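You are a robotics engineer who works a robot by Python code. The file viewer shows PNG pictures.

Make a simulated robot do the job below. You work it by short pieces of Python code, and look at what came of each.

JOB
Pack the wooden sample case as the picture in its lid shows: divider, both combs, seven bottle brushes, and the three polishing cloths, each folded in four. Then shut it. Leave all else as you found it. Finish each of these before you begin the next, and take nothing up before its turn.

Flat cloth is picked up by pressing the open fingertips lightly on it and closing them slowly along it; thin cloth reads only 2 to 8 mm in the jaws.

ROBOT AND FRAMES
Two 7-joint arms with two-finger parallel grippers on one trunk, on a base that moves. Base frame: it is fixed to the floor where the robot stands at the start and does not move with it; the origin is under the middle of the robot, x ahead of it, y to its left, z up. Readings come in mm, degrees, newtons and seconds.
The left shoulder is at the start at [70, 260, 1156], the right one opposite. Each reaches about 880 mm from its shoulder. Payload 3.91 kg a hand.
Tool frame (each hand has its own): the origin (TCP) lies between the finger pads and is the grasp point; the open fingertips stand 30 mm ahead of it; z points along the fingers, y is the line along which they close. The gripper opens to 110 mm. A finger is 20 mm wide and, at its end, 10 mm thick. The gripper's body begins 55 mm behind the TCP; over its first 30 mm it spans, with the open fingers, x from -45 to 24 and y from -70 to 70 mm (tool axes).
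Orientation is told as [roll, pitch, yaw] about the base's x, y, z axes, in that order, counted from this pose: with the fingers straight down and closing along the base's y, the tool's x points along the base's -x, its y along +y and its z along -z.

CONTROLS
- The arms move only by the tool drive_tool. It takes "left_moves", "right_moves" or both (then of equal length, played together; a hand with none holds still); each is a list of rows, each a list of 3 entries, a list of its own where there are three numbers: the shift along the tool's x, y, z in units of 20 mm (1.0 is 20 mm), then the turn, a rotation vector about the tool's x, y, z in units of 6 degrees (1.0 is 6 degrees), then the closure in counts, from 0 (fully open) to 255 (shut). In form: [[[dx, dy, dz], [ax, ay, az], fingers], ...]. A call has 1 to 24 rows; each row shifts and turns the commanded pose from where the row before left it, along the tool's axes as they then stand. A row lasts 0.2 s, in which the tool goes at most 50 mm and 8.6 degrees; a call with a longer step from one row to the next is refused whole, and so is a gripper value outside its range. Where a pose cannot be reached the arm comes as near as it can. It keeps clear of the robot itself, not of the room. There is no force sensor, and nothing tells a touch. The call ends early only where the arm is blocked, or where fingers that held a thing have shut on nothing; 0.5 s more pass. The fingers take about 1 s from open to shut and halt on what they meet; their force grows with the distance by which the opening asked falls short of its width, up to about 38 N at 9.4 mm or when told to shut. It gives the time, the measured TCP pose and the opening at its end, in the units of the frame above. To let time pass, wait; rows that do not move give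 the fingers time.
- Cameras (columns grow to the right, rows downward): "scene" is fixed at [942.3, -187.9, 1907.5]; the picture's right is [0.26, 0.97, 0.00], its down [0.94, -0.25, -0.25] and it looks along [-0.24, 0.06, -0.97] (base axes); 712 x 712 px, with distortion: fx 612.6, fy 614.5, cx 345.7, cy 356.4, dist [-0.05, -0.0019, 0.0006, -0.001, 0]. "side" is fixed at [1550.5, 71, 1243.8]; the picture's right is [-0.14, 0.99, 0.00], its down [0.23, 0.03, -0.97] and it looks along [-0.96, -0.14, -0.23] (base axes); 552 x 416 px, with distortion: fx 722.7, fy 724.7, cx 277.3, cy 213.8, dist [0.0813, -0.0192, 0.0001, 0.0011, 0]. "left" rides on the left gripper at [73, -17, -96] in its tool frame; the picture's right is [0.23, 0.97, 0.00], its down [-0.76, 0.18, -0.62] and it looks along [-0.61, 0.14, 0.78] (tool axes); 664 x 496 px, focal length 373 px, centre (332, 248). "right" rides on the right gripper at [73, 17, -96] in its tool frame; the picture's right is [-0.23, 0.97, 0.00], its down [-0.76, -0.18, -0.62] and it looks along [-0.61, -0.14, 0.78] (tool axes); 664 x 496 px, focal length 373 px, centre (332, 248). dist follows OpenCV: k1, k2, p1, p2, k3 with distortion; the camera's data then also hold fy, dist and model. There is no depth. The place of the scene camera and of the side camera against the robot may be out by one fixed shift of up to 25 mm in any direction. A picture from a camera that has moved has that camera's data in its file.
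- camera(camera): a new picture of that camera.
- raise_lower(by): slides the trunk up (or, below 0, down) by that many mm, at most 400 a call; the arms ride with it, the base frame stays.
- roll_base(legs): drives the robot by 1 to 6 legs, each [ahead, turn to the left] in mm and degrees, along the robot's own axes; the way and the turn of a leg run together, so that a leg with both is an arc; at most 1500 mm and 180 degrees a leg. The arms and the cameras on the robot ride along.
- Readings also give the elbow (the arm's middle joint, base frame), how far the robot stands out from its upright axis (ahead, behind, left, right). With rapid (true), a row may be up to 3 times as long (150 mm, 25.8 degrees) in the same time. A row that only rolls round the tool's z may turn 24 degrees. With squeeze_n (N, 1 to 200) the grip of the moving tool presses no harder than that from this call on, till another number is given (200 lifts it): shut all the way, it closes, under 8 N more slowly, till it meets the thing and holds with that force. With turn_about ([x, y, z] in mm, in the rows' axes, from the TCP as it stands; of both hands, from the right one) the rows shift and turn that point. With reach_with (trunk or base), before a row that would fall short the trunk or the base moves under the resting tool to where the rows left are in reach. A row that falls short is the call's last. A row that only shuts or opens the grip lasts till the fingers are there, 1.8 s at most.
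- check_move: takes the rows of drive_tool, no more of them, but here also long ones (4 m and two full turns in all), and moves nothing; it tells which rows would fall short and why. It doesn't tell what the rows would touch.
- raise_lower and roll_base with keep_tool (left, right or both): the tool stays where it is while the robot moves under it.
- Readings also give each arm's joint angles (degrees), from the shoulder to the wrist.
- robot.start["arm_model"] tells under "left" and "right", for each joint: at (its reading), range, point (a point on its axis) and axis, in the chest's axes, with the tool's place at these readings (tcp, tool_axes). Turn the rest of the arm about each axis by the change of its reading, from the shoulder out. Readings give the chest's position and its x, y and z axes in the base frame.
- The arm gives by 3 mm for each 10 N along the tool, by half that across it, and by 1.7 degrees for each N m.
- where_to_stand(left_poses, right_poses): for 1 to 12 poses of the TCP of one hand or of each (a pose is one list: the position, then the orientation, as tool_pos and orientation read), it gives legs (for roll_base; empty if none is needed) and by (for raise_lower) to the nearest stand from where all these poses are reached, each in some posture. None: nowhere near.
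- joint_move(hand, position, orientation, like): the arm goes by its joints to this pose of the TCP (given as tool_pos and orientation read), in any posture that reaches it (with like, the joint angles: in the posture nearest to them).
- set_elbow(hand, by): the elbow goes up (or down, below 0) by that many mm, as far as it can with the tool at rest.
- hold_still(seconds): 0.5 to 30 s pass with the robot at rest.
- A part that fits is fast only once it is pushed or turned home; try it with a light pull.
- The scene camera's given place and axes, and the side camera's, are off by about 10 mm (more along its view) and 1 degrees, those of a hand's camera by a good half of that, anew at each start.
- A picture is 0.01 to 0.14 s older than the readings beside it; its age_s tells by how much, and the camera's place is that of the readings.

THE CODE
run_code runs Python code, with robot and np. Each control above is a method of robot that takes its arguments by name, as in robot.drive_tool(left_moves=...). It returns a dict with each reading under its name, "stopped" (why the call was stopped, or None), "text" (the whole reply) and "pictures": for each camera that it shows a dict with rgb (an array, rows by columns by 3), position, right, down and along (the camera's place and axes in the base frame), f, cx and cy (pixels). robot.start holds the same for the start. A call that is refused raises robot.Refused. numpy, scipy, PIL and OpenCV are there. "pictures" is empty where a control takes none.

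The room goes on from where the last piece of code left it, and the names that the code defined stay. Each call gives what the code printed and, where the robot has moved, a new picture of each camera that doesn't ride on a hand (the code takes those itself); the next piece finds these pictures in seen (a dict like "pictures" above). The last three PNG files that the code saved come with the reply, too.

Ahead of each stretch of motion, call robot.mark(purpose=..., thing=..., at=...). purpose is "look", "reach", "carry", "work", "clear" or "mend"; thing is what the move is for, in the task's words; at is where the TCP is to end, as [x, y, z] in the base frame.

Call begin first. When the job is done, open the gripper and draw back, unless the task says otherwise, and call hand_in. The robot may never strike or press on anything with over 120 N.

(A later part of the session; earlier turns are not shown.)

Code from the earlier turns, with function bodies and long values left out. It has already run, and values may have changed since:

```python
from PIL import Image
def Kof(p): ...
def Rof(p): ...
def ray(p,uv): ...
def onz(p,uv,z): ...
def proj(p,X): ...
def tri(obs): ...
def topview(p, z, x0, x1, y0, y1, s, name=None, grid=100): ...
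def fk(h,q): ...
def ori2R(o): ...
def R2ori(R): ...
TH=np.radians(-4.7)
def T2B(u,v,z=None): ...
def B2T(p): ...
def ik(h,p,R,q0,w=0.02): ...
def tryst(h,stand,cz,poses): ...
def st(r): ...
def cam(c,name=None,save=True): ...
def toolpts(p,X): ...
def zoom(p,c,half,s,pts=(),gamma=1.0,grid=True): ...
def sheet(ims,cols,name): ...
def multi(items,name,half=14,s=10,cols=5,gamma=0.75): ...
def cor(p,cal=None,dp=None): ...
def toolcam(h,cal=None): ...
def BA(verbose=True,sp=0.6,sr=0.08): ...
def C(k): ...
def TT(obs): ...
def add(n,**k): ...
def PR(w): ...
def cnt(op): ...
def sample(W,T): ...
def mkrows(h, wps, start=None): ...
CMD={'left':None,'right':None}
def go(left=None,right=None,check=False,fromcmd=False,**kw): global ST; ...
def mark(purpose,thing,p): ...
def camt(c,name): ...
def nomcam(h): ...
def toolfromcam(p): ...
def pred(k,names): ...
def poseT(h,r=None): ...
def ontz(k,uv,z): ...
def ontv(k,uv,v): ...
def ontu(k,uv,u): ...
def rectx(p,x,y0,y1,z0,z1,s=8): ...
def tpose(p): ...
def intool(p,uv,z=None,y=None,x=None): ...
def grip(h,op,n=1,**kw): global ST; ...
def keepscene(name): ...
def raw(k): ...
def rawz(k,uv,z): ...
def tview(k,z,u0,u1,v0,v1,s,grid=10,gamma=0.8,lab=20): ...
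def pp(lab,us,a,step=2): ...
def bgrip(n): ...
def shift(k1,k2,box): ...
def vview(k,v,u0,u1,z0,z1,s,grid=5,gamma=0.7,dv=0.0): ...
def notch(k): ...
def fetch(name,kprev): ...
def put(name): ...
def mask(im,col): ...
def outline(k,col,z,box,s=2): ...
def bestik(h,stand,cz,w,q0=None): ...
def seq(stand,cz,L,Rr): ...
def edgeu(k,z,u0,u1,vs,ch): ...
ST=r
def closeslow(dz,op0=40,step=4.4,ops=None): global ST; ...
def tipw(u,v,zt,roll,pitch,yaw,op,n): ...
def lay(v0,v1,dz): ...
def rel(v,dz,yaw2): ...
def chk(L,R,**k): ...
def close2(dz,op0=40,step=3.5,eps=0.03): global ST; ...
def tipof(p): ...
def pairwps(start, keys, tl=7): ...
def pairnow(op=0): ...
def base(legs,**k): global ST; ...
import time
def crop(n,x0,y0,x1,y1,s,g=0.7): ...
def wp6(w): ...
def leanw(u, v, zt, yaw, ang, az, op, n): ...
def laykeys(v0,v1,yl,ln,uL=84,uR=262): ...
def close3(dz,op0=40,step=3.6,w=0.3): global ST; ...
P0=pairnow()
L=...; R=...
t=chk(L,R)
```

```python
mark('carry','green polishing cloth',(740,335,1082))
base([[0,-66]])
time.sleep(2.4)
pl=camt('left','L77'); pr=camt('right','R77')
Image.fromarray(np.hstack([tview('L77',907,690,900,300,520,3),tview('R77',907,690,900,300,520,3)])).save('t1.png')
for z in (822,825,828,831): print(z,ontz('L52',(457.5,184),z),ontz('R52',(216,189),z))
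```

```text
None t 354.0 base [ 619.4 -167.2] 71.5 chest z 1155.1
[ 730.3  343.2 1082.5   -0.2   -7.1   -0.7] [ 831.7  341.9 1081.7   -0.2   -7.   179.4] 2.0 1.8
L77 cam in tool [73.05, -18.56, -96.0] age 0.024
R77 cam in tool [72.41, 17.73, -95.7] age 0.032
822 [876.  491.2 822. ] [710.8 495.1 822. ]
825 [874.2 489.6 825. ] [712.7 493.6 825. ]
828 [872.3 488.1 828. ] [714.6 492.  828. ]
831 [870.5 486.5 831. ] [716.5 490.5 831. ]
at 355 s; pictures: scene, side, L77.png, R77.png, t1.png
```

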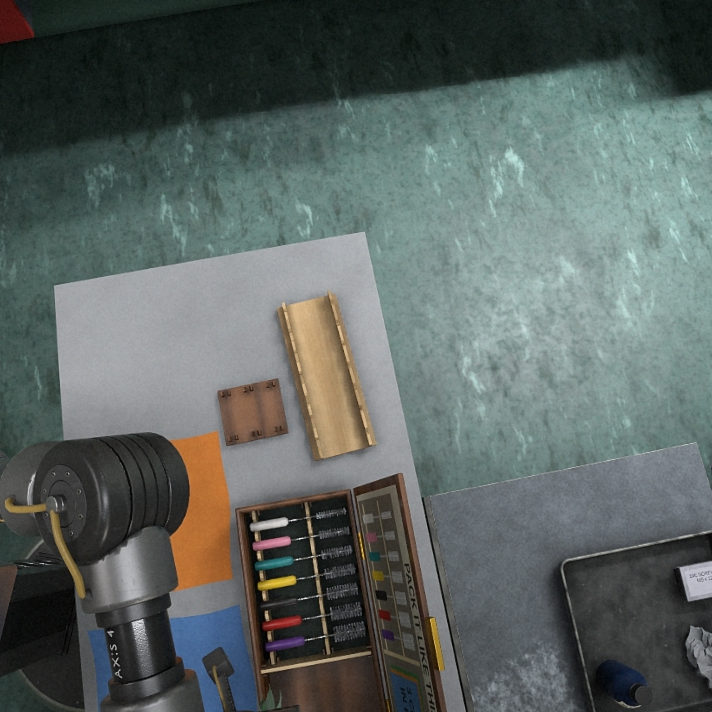

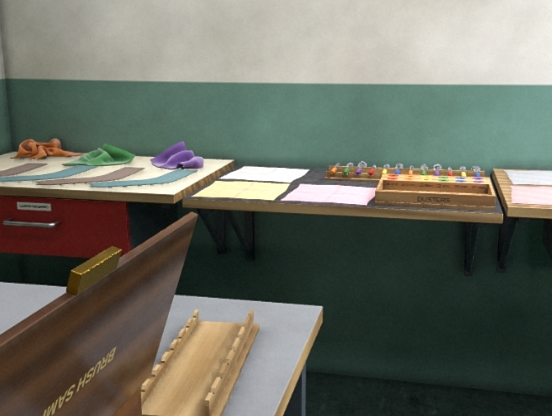

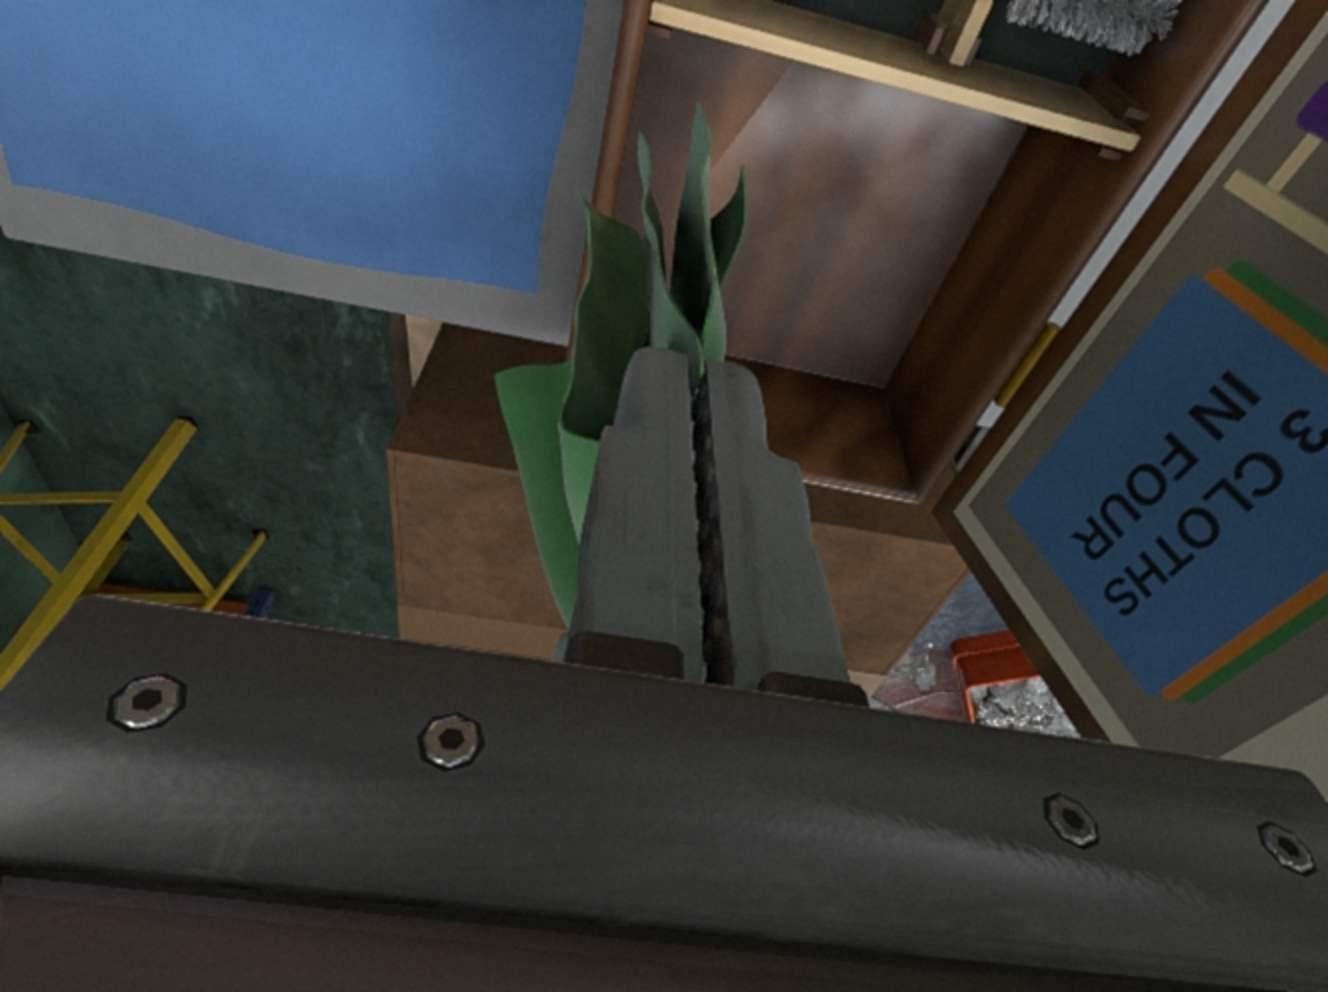

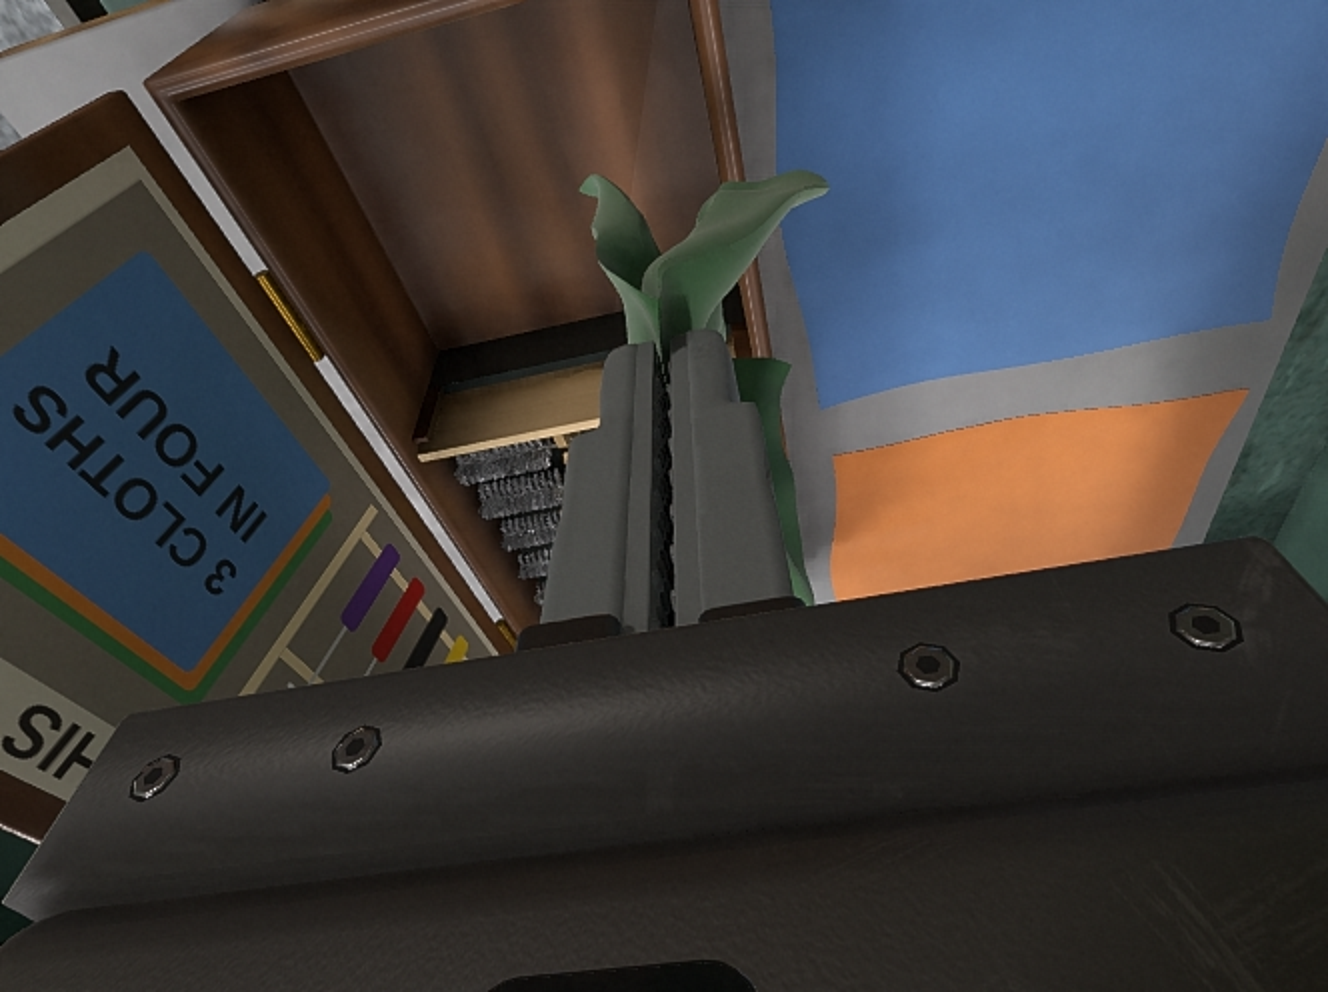

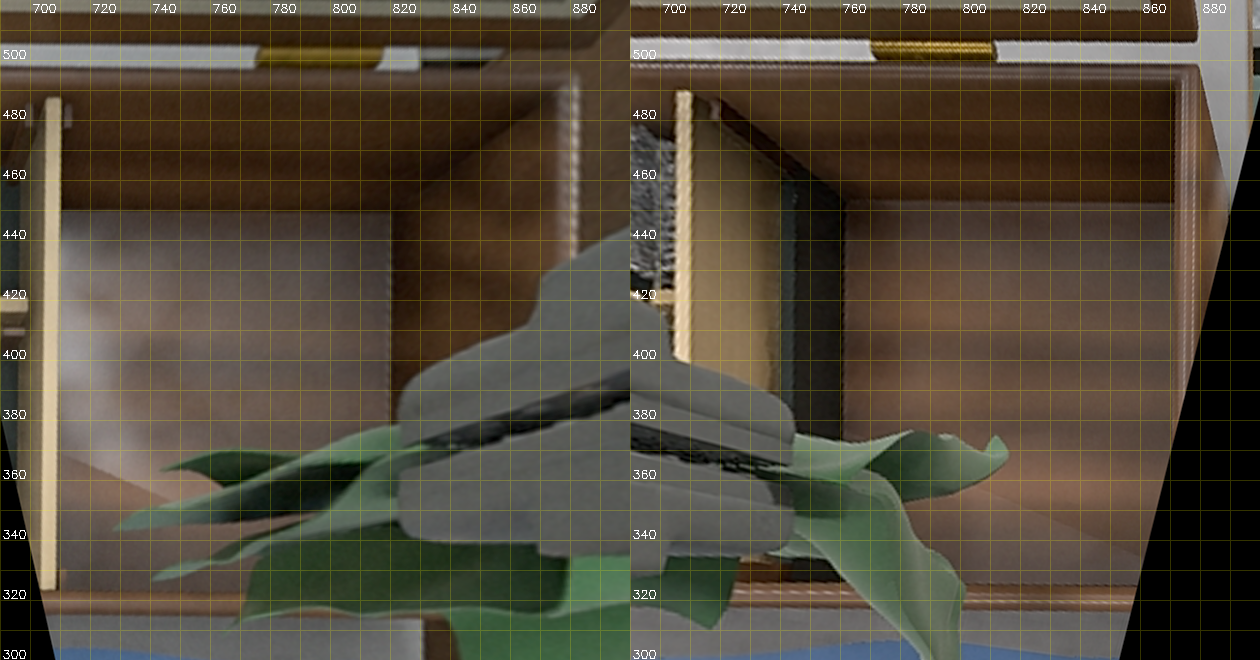

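```python
print('near flange',TT({'L77':(249,188),'R77':(414,92)}))
print('near outer corner',TT({'L77':(292,100),'R77':(395,182)}))
for n,uv in (('L77',(349.5,52)),('L77',(320,66)),('L77',(372,83)),('L77',(292,100)),('R77',(294,89))):
    print(n,uv,[ontz(n,uv,z).round(0).tolist() for z in (935,945,955)])
# lid inner face from both hand views
print('lid pic corner',TT({'L77':(504,249),'R77':(70,126)}), TT({'L77':(599,140),'R77':(164,246)}), TT({'L77':(576,348),'R77':(0,176)}))
```

```text
near flange (array([814.7, 294.1, 955.6]), [0.7, 0.7])
near outer corner (array([748.5, 313.4, 948.9]), [0.6, 0.6])
L77 (349.5, 52) [[719.0, 342.0, 935.0], [716.0, 341.0, 945.0], [713.0, 340.0, 955.0]]
L77 (320, 66) [[731.0, 327.0, 935.0], [727.0, 327.0, 945.0], [723.0, 327.0, 955.0]]
L77 (372, 83) [[733.0, 360.0, 935.0], [730.0, 358.0, 945.0], [726.0, 357.0, 955.0]]
L77 (292, 100) [[755.0, 313.0, 935.0], [750.0, 314.0, 945.0], [746.0, 314.0, 955.0]]
R77 (294, 89) [[826.0, 366.0, 935.0], [830.0, 364.0, 945.0], [833.0, 362.0, 955.0]]
lid pic corner (array([841.2, 511.2, 940.3]), [1.9, 1.9]) (array([731.2, 509.9, 946.3]), [0.7, 0.7]) (array([ 844.6,  527. , 1016.2]), [16.2, 16.2])
at 355 s; pictures: none, as the robot has not moved
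```

```python
P0=pairnow(); print(np.round(P0,1))
K=[(792,410,1042,4,94,-0.5,0,4),(795,436,1012,9,94,-0.6,0,3),(795,453,975,17,94,-0.6,0,3),(795,468,949,25,94,-0.6,0,4)]
K2=[(795,455,930,25,94,-0.6,0,2),(795,425,912,21,94,-0.6,0,3),(795,394,882,12,94,-0.6,0,3),(795,369,855,4,94,-0.6,0,3),(795,357,841,0,94,-0.6,0,3)]
L,R=pairwps(P0,K); L2,R2=pairwps(K[-1][:7],K2)
t=chk(L,R); print(t)
print(chk([L[3],L[6],L[9],L[-1]]+L2,[R[3],R[6],R[9],R[-1]]+R2))
if 'every row' in t:
    mark('carry','green polishing cloth',L[-1])
    go(left=L,right=R,fromcmd=True)
    time.sleep(1.5)
    pl=camt('left','L78'); pr=camt('right','R78')
```

```text
[ 781.1  342.5 1052.4   -0.2   94.    -0.6    0. ]
every row is in reach
every row is in reach
left_moves 14 rows, max step 19.2 2.9
right_moves 14 rows, max step 19.2 2.9
left at [745.2 455.9 975.6  24.9  -7.1  -0.7] err [ 0.6  0.  -0.3 -0.1 -0.1 -0.1] open 2.0 q [114.0, 6.0, -119.0, 89.0, -62.0, -1.0, 102.0]
right at [845.5 455.4 975.8 -25.   -7.1 179.6] err [ 0.3  0.6 -0.2  0.  -0.1  0.2] open 1.8 q [111.0, 4.0, -120.0, 78.0, -47.0, 9.0, 63.0]
stopped None t 358.1 chest z 1155.2
L78 cam in tool [73.45, -18.11, -96.71] age 0.045
R78 cam in tool [71.99, 17.74, -95.89] age 0.053
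at 359 s; pictures: scene, side, L78.png, R78.png
```

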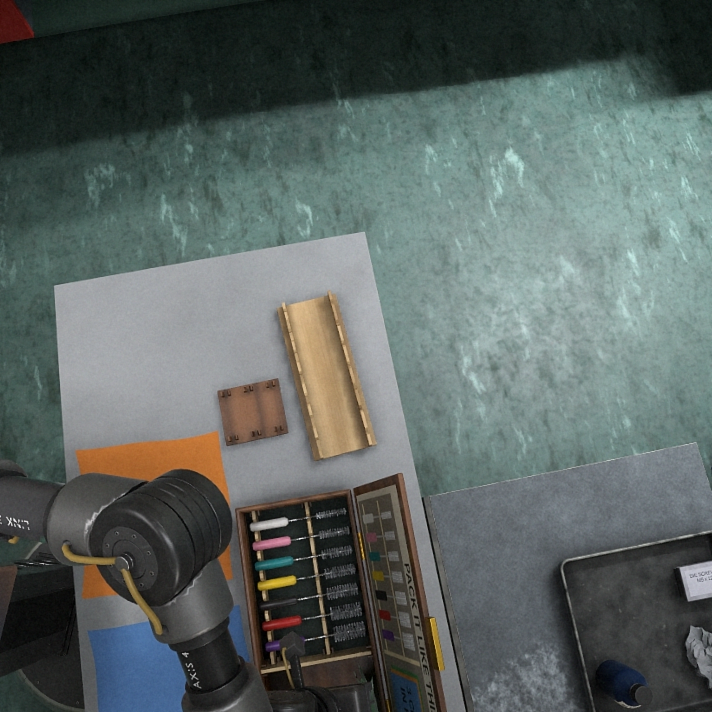

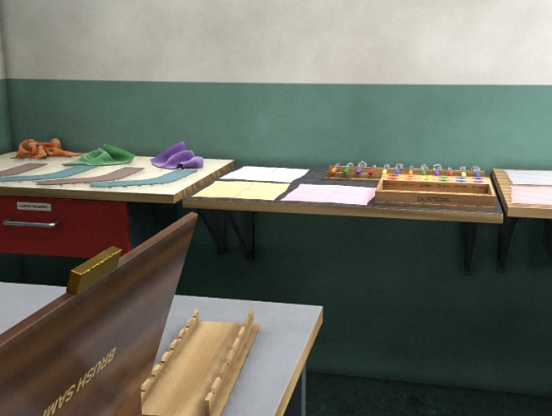

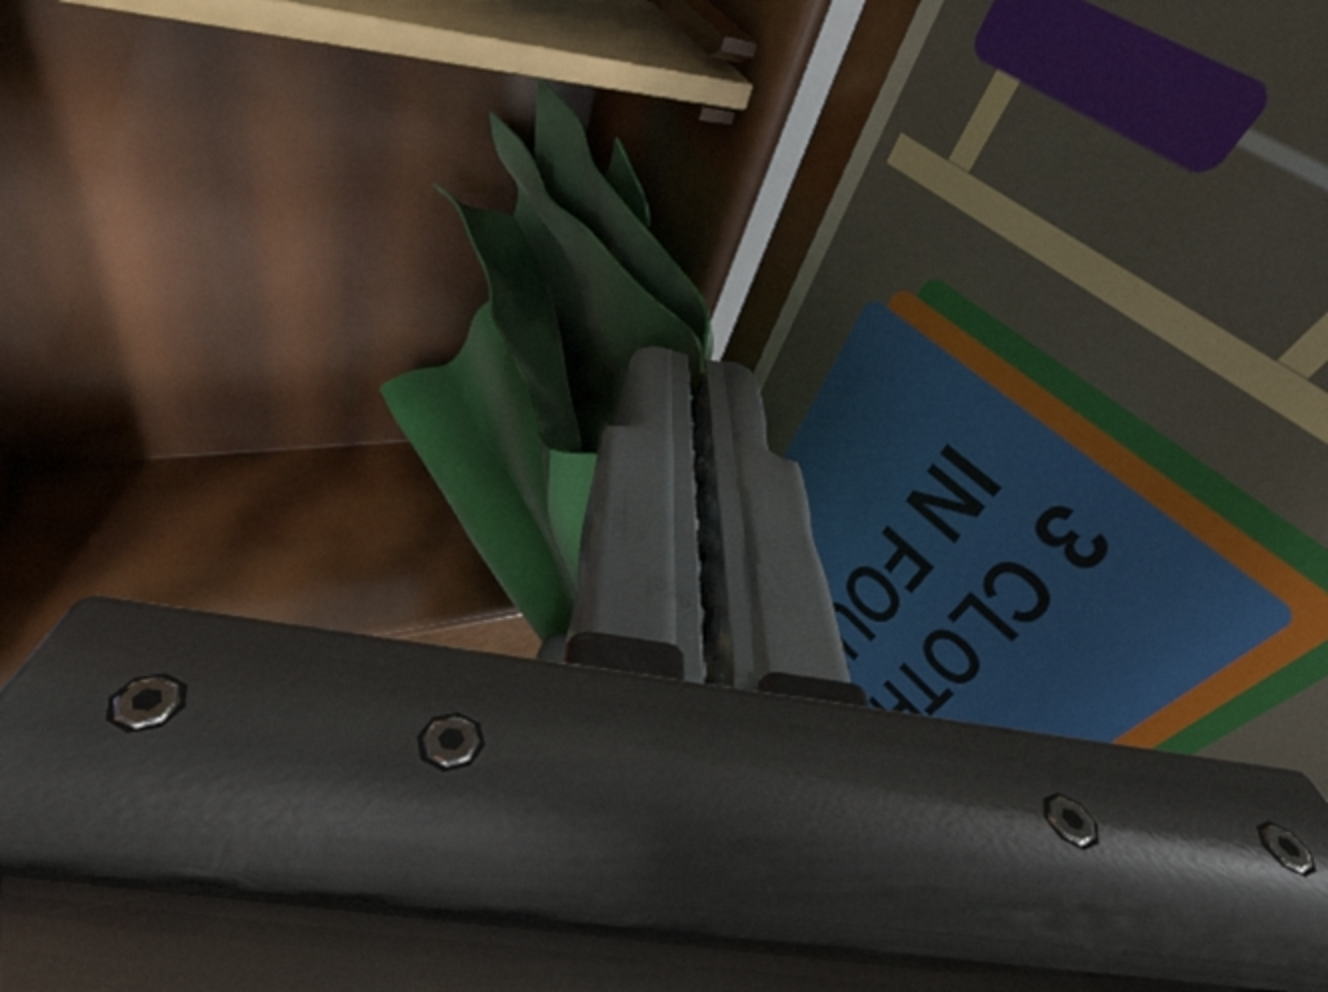

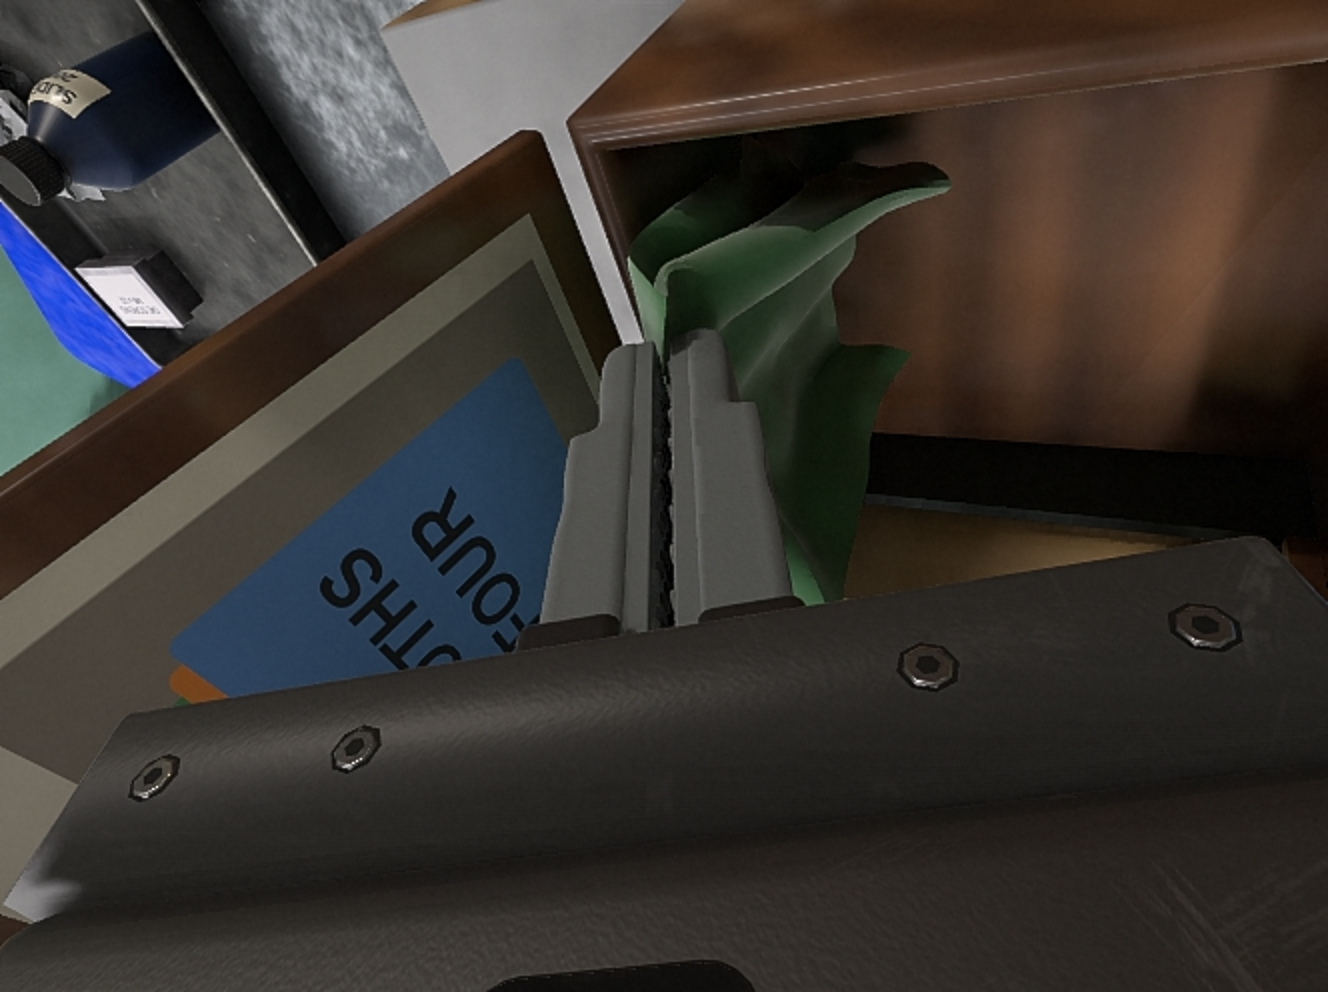

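```python
print('near flange',TT({'L78':(191,193),'R78':(474,92)}))
print('near outer corner',TT({'L78':(218,92),'R78':(454,175)}))
for n,uv in (('L78',(270,41)),('L78',(246,57)),('L78',(308,70))):
    print(n,uv,[ontz(n,uv,z).round(0).tolist() for z in (835,845,855)])
```

```text
near flange (array([827.4, 430.3, 848. ]), [1.2, 1.2])
near outer corner (array([764.6, 446. , 837.6]), [1.3, 1.3])
L78 (270, 41) [[735.0, 471.0, 835.0], [732.0, 467.0, 845.0], [728.0, 464.0, 855.0]]
L78 (246, 57) [[745.0, 459.0, 835.0], [741.0, 456.0, 845.0], [737.0, 453.0, 855.0]]
L78 (308, 70) [[748.0, 496.0, 835.0], [744.0, 492.0, 845.0], [740.0, 487.0, 855.0]]
at 359 s; pictures: none, as the robot has not moved
```

```python
P0=pairnow()
K2=[(795,478,939,25,94,-0.6,0,2),(795,472,929,25,94,-0.6,0,2),(795,450,925,25,94,-0.6,0,2),(795,424,913,21,94,-0.6,0,3),(795,394,886,13,94,-0.6,0,3),(795,369,857,5,94,-0.6,0,3),(795,355,842,0,94,-0.6,0,3)]
L,R=pairwps(P0,K2)
t=chk(L,R); print(t)
if 'every row' in t:
    mark('carry','green polishing cloth',L[-1])
    go(left=L,right=R,fromcmd=True)
    pl=camt('left','L79'); pr=camt('right','R79')
    Image.fromarray(np.hstack([tview('L79',833,700,890,310,500,3.4,gamma=0.55),tview('R79',833,700,890,310,500,3.4,gamma=0.55)])).save('t1.png')
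```

```text
every row is in reach
left_moves 18 rows, max step 12.9 2.9
right_moves 18 rows, max step 12.9 2.9
left at [744.5 355.1 871.4  -0.   -7.   -0.8] err [ 0.2 -0.5 -0.3  0.   0.  -0.2] open 2.0 q [102.0, 7.0, -116.0, 92.0, -59.0, 10.0, 103.0]
right at [845.8 354.1 872.2   0.1  -7.  179.3] err [ 0.1 -0.3  0.4  0.1  0.  -0.1] open 1.8 q [104.0, 4.0, -123.0, 81.0, -54.0, 22.0, 62.0]
stopped None t 362.9 chest z 1155.0
L79 cam in tool [73.27, -18.38, -96.05] age 0.033
R79 cam in tool [72.01, 17.82, -95.66] age 0.041
at 363 s; pictures: scene, side, L79.png, R79.png, t1.png
```

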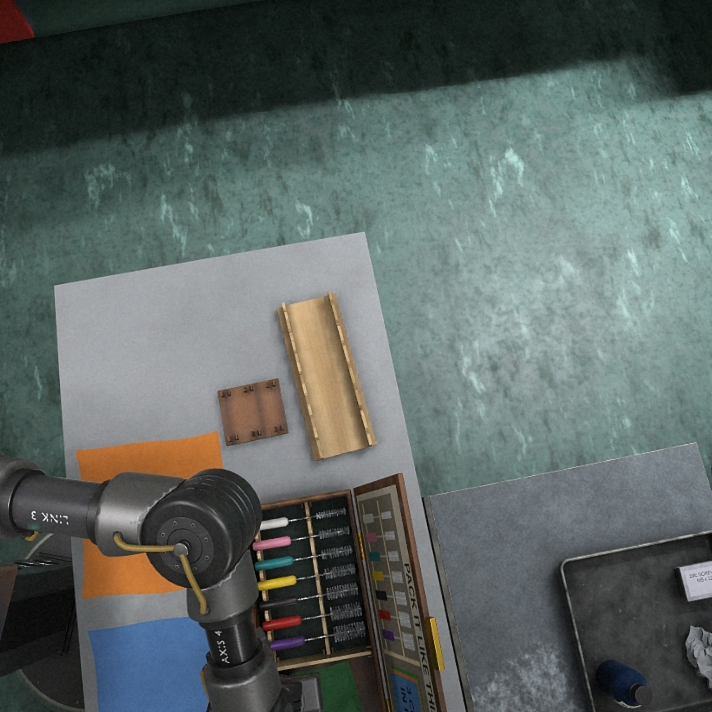

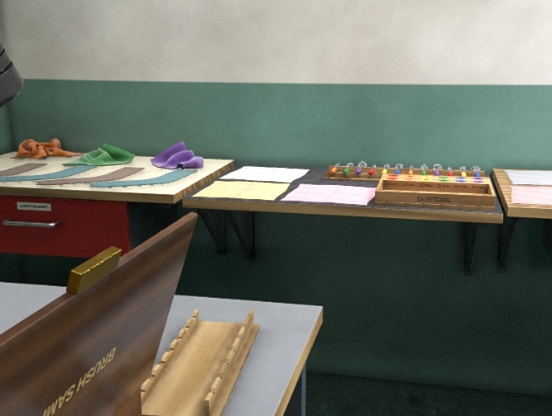

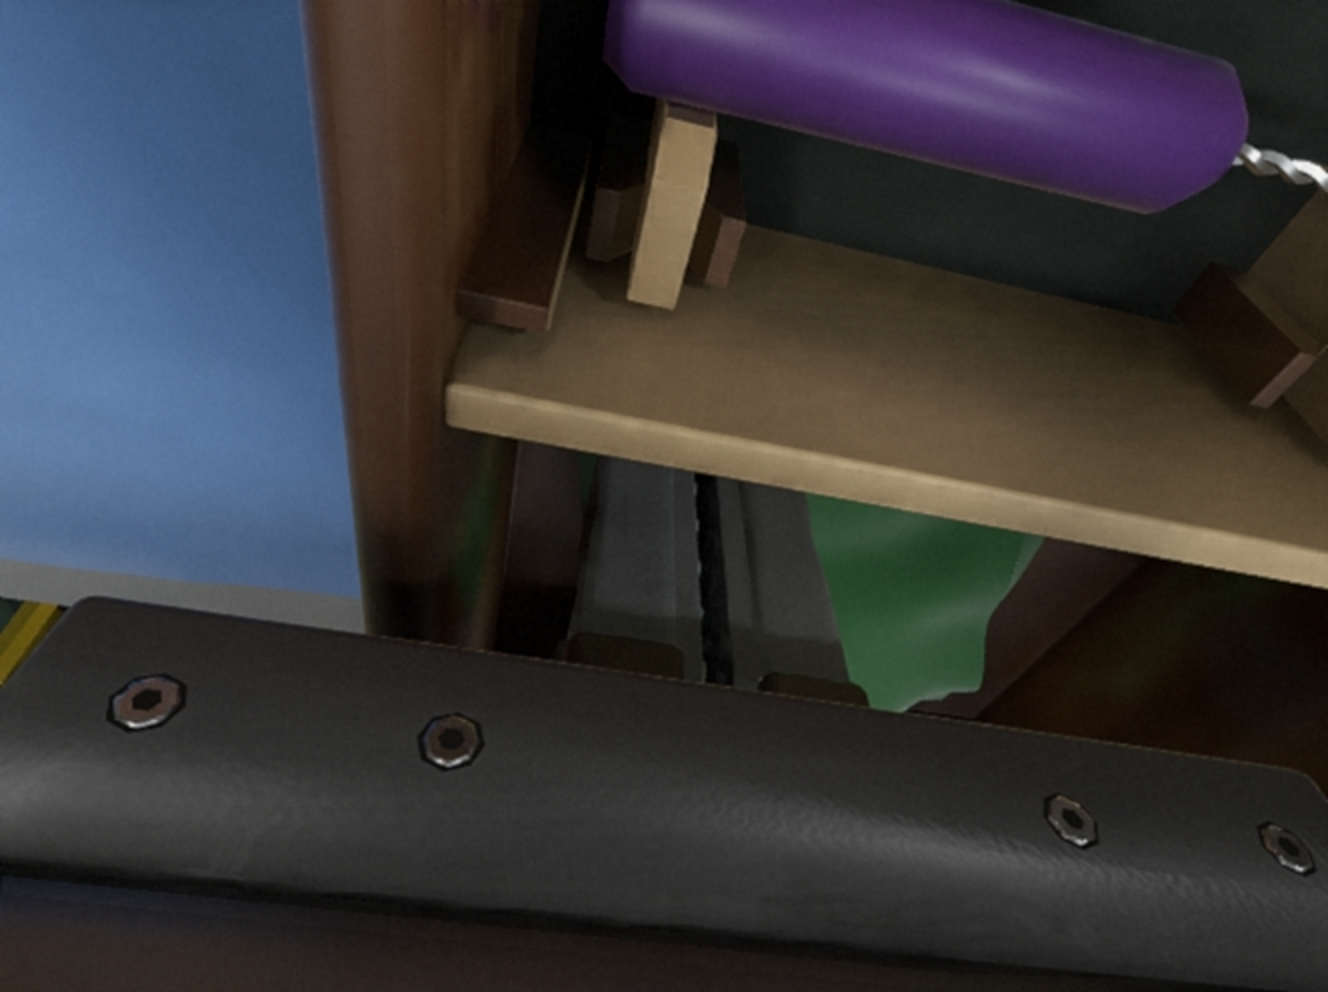

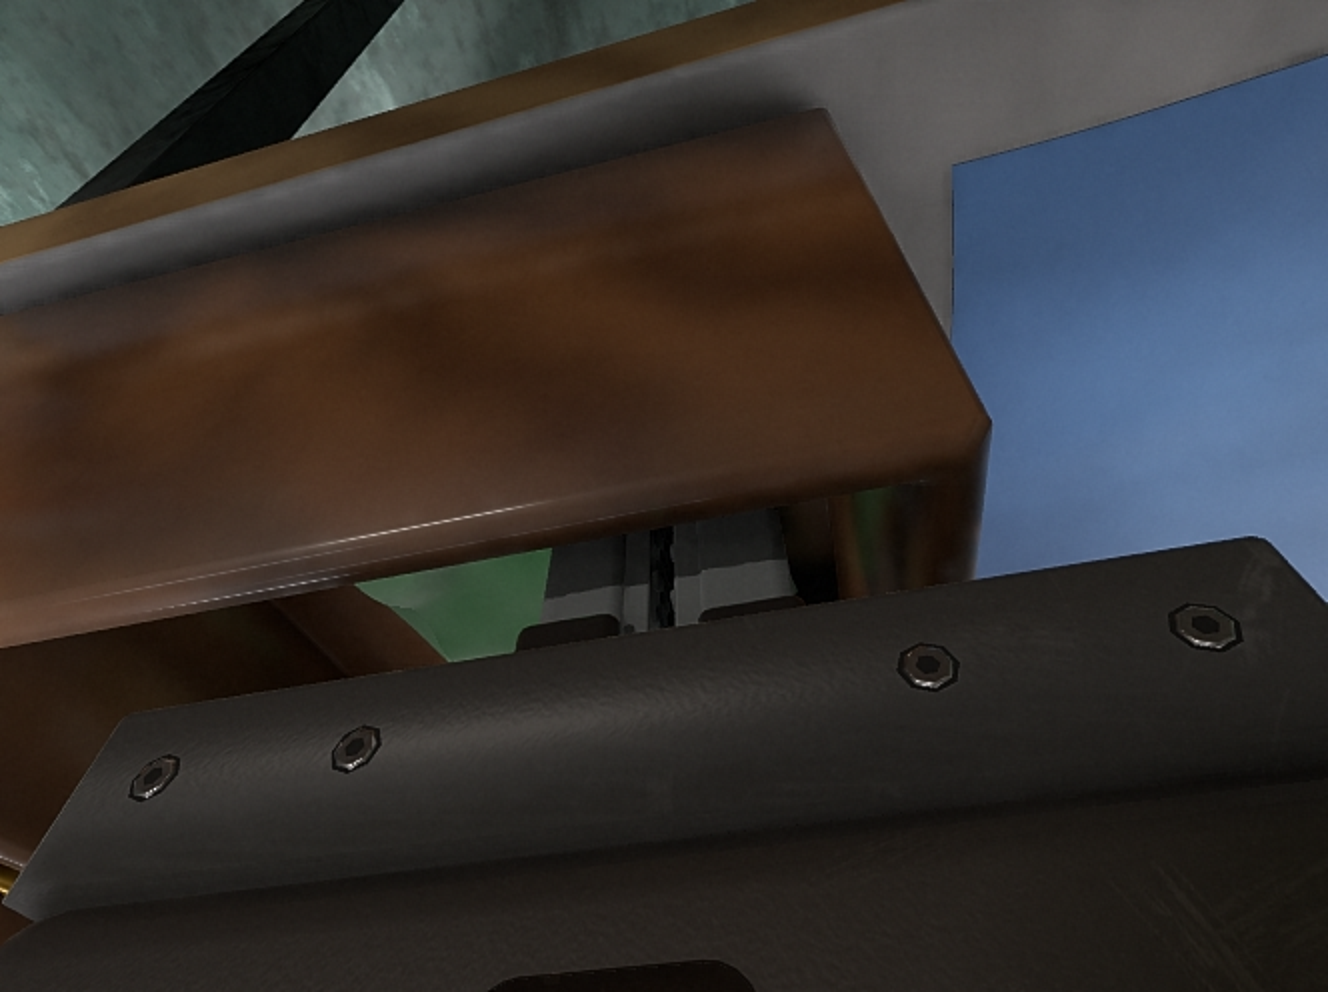

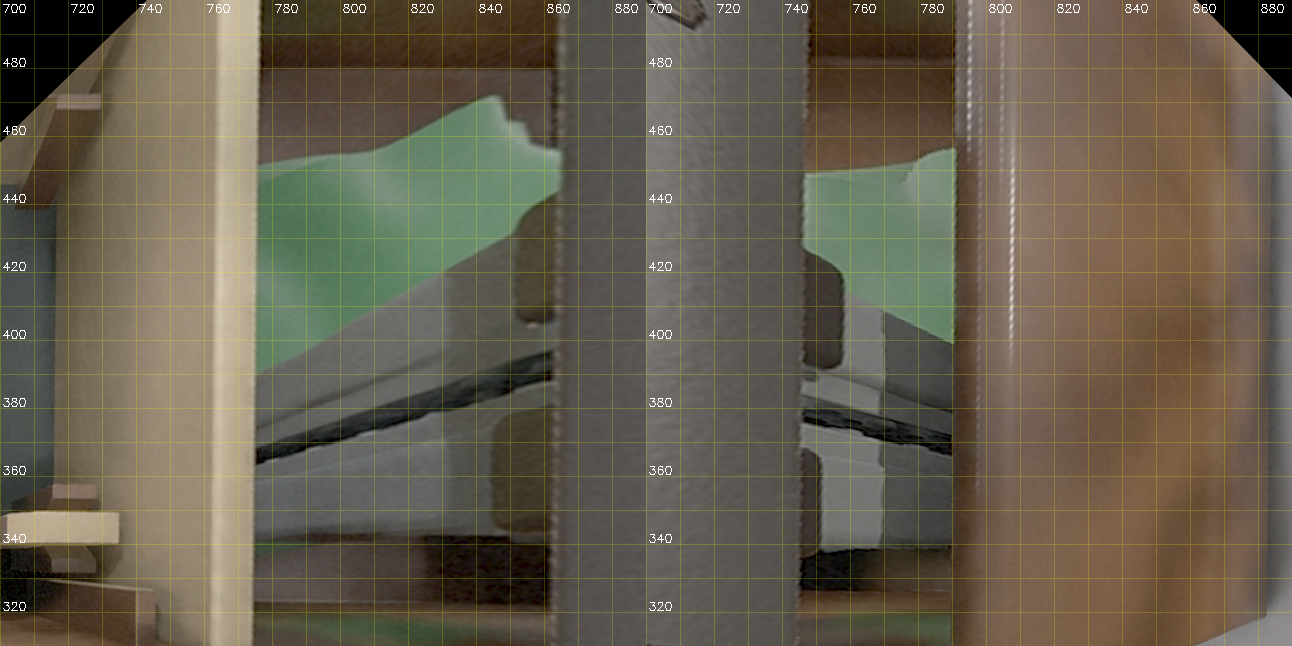

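```python
P0=pairnow()
K=[(795,354.5,842,0,94,-0.6,16,3),(795,354,866,0,94,-0.6,17,3),(792,356,930,0,98,-0.6,18,3),(780,352,1000,0,104,-0.6,30,4)]
L,R=pairwps(P0,K)
t=chk(L,R); print(t)
if 'every row' in t:
    mark('clear','green polishing cloth',L[-1])
    go(left=L,right=R,fromcmd=True)
    pl=camt('left','L80'); pr=camt('right','R80')
    Image.fromarray(np.hstack([tview('L80',834,700,890,310,500,3.4,gamma=0.55),tview('R80',834,700,890,310,500,3.4,gamma=0.55)])).save('t1.png')
```

```text
every row is in reach
left_moves 13 rows, max step 24.0 0.0
right_moves 13 rows, max step 24.0 0.0
left at [ 723.9  352.3 1030.     0.2   -7.1   -0.9] err [-0.5 -0.3  0.2  0.2 -0.1 -0.3] open 30.8 q [119.0, 12.0, -109.0, 96.0, -66.0, 25.0, 104.0]
right at [ 836.4  350.9 1030.3    0.    -7.1  179.3] err [ 0.8 -0.6  0.5  0.  -0.1 -0.1] open 31.0 q [120.0, 4.0, -117.0, 81.0, -62.0, 37.0, 63.0]
stopped None t 366.2 chest z 1155.0
L80 cam in tool [73.27, -18.31, -96.16] age 0.053
R80 cam in tool [71.97, 17.75, -95.63] age 0.028
at 366 s; pictures: scene, side, L80.png, R80.png, t1.png
```

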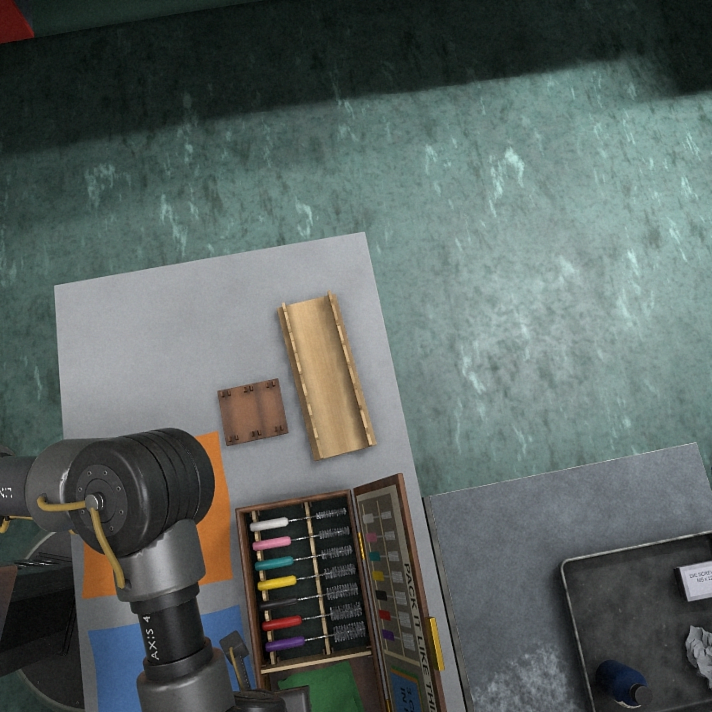

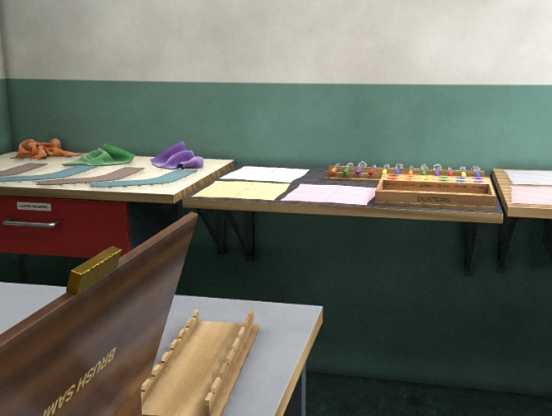

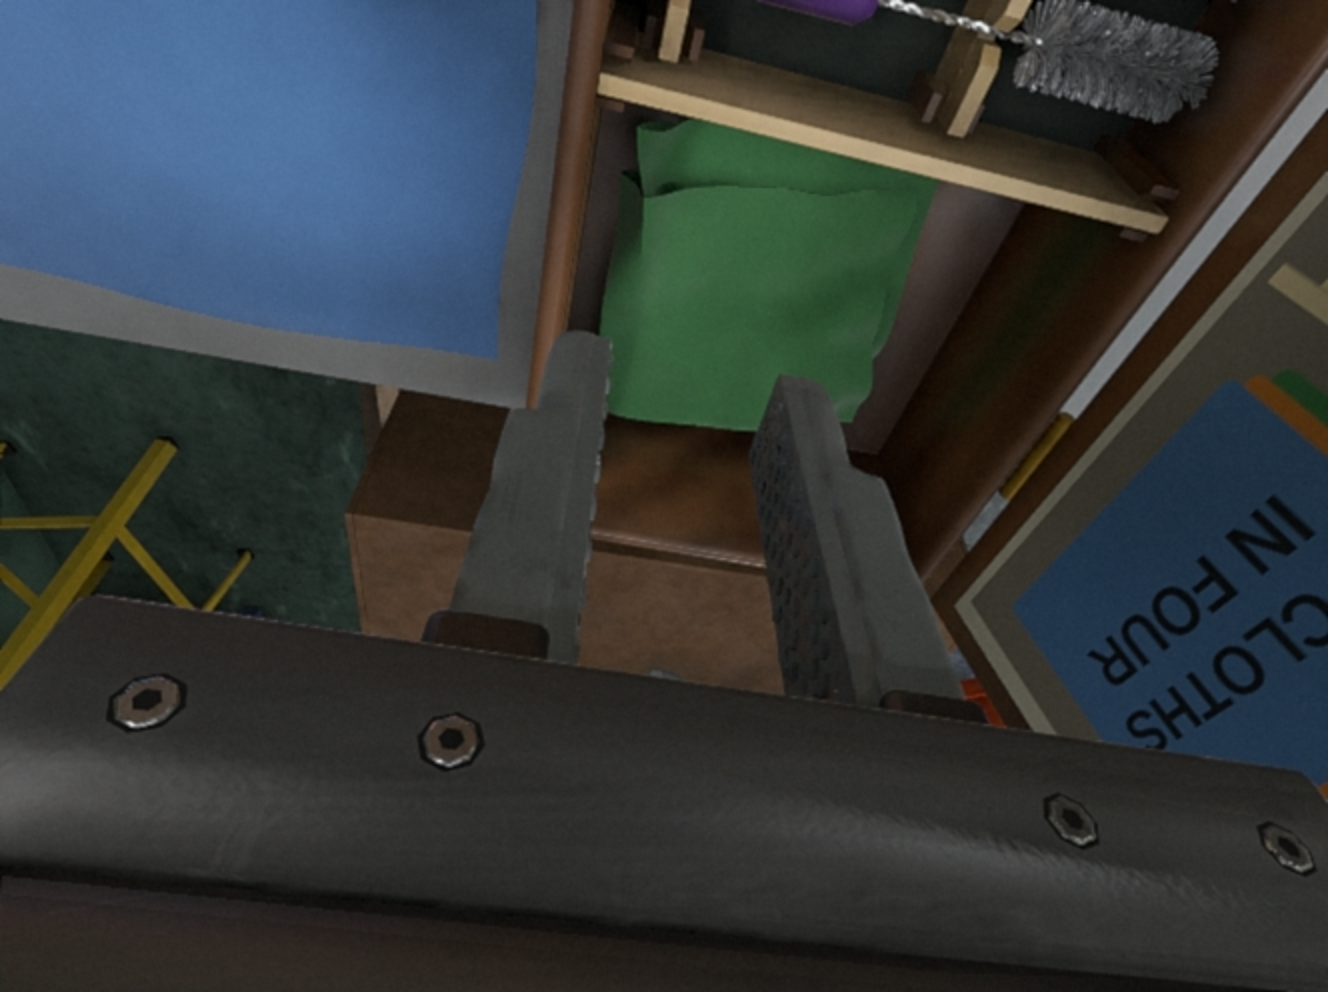

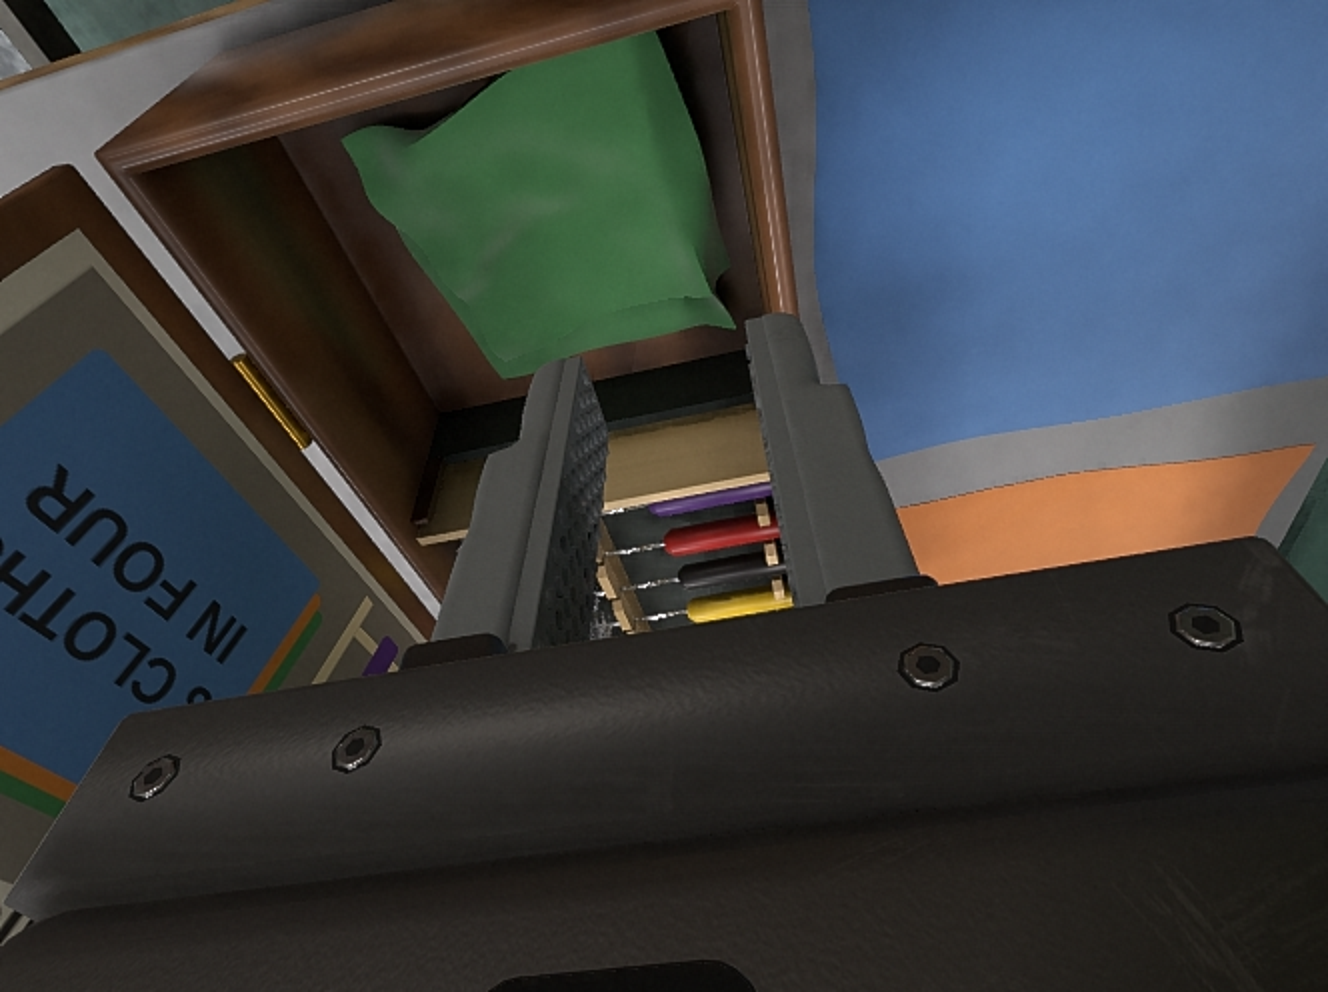

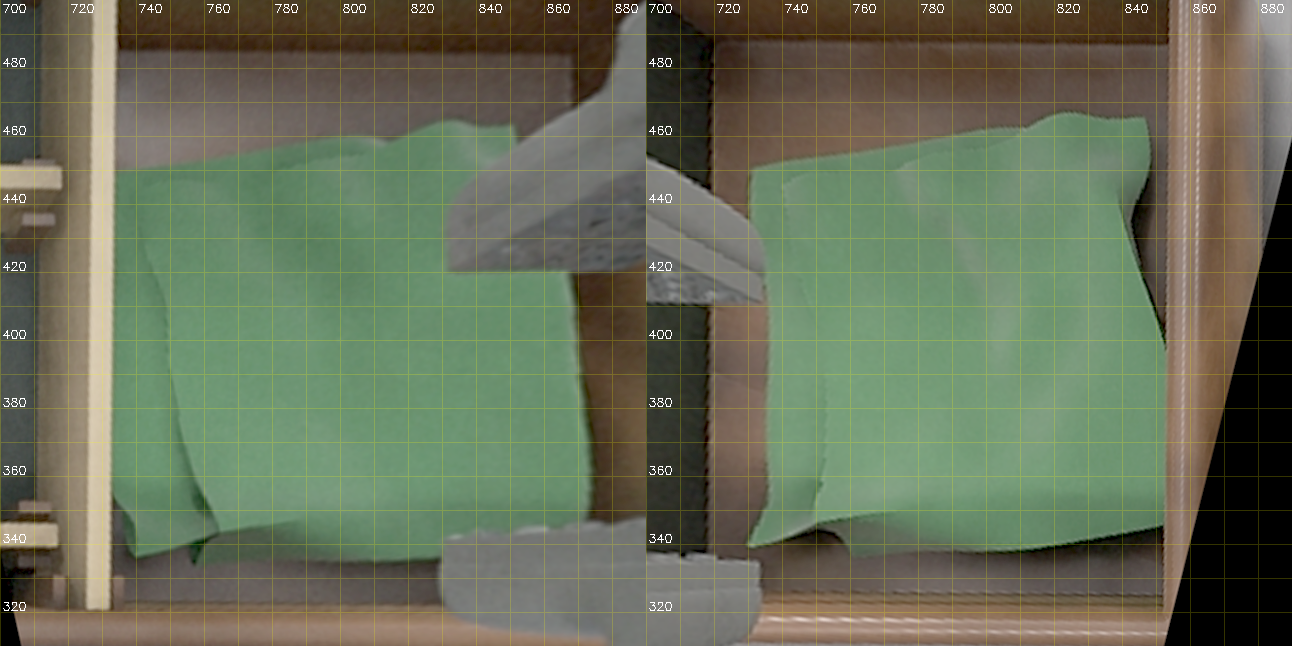

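```python
def standnow():
    b=ST['robot x, y, heading']; p=B2T(b[:2]); return (p[0],p[1],b[2]-np.degrees(TH))
def emu(ws,stand):
    s0=standnow(); d=np.radians(s0[2]-stand[2]); c,s_=np.cos(d),np.sin(d); out=[]
    for w in ws:
        x,y=w[0]-stand[0],w[1]-stand[1]
        out.append((s0[0]+c*x-s_*y,s0[1]+s_*x+c*y,w[2],w[3],w[4],w[5]+np.degrees(d),w[6],w[7]))
    return out
print(standnow())
Image.fromarray(np.hstack([tview('S54',820,290,600,20,320,2.4),tview('S54',820,590,790,20,320,2.4)])).save('t1.png')
for hd in (105,120,135):
  for yl in (90,-90):
    stand=(standnow()[0],standnow()[1],hd)
    L=[tipw(400,110,950,0,0,yl*0.9,40,4),tipw(435,59,880,0,0,yl,40,3),tipw(435,59,820,0,0,yl,40,2),tipw(435,59,950,0,0,yl,40,2)]
    R=[tipw(470,260,950,0,0,-100,40,4),tipw(440,282,880,0,0,-90,40,3),tipw(440,282,820,0,0,-90,40,2),tipw(440,282,950,0,0,-90,40,2)]
    print(hd,yl,chk(emu(L,stand),emu(R,stand))[:260])
```

```text
(np.float64(619.3837584595378), np.float64(-167.21088408514842), np.float64(71.5))
105 90 left hand would fall short: row 4, 5, 6, 7, 8, 9, 10, 11 (row 4: joint 7 at its end (1 is at the shoulder); short by 42.0 mm and 8.0 degrees; the last pose is in reach with the trunk moved by -150.0 mm; with reach_with the robot looks for a place from which th
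105 -90 left hand would fall short: row 5, 6, 7, 8, 9, 10, 11 (row 5: joint 4 at its end (1 is at the shoulder); short by 32.0 mm and 4.0 degrees; the last pose is in reach with the trunk moved by -150.0 mm; with reach_with the robot looks for a place from which the r
120 90 left hand would fall short: row 4, 5, 6, 7, 8, 9, 10, 11 (row 4: joint 7 at its end (1 is at the shoulder); short by 7.0 mm and 1.0 degrees; another posture of the arm reaches the last pose; with reach_with the robot looks for a place from which the rows are i
120 -90 every row is in reach
135 90 left hand would fall short: row 6, 7, 8, 9, 10, 11 (row 6: joint 5, 7 at its end (1 is at the shoulder); short by 17.0 mm and 2.0 degrees; the last pose is in reach with the trunk moved by -100.0 mm; with reach_with the robot looks for a place from which the r
135 -90 every row is in reach
at 366 s; pictures: scene, side, t1.png
```

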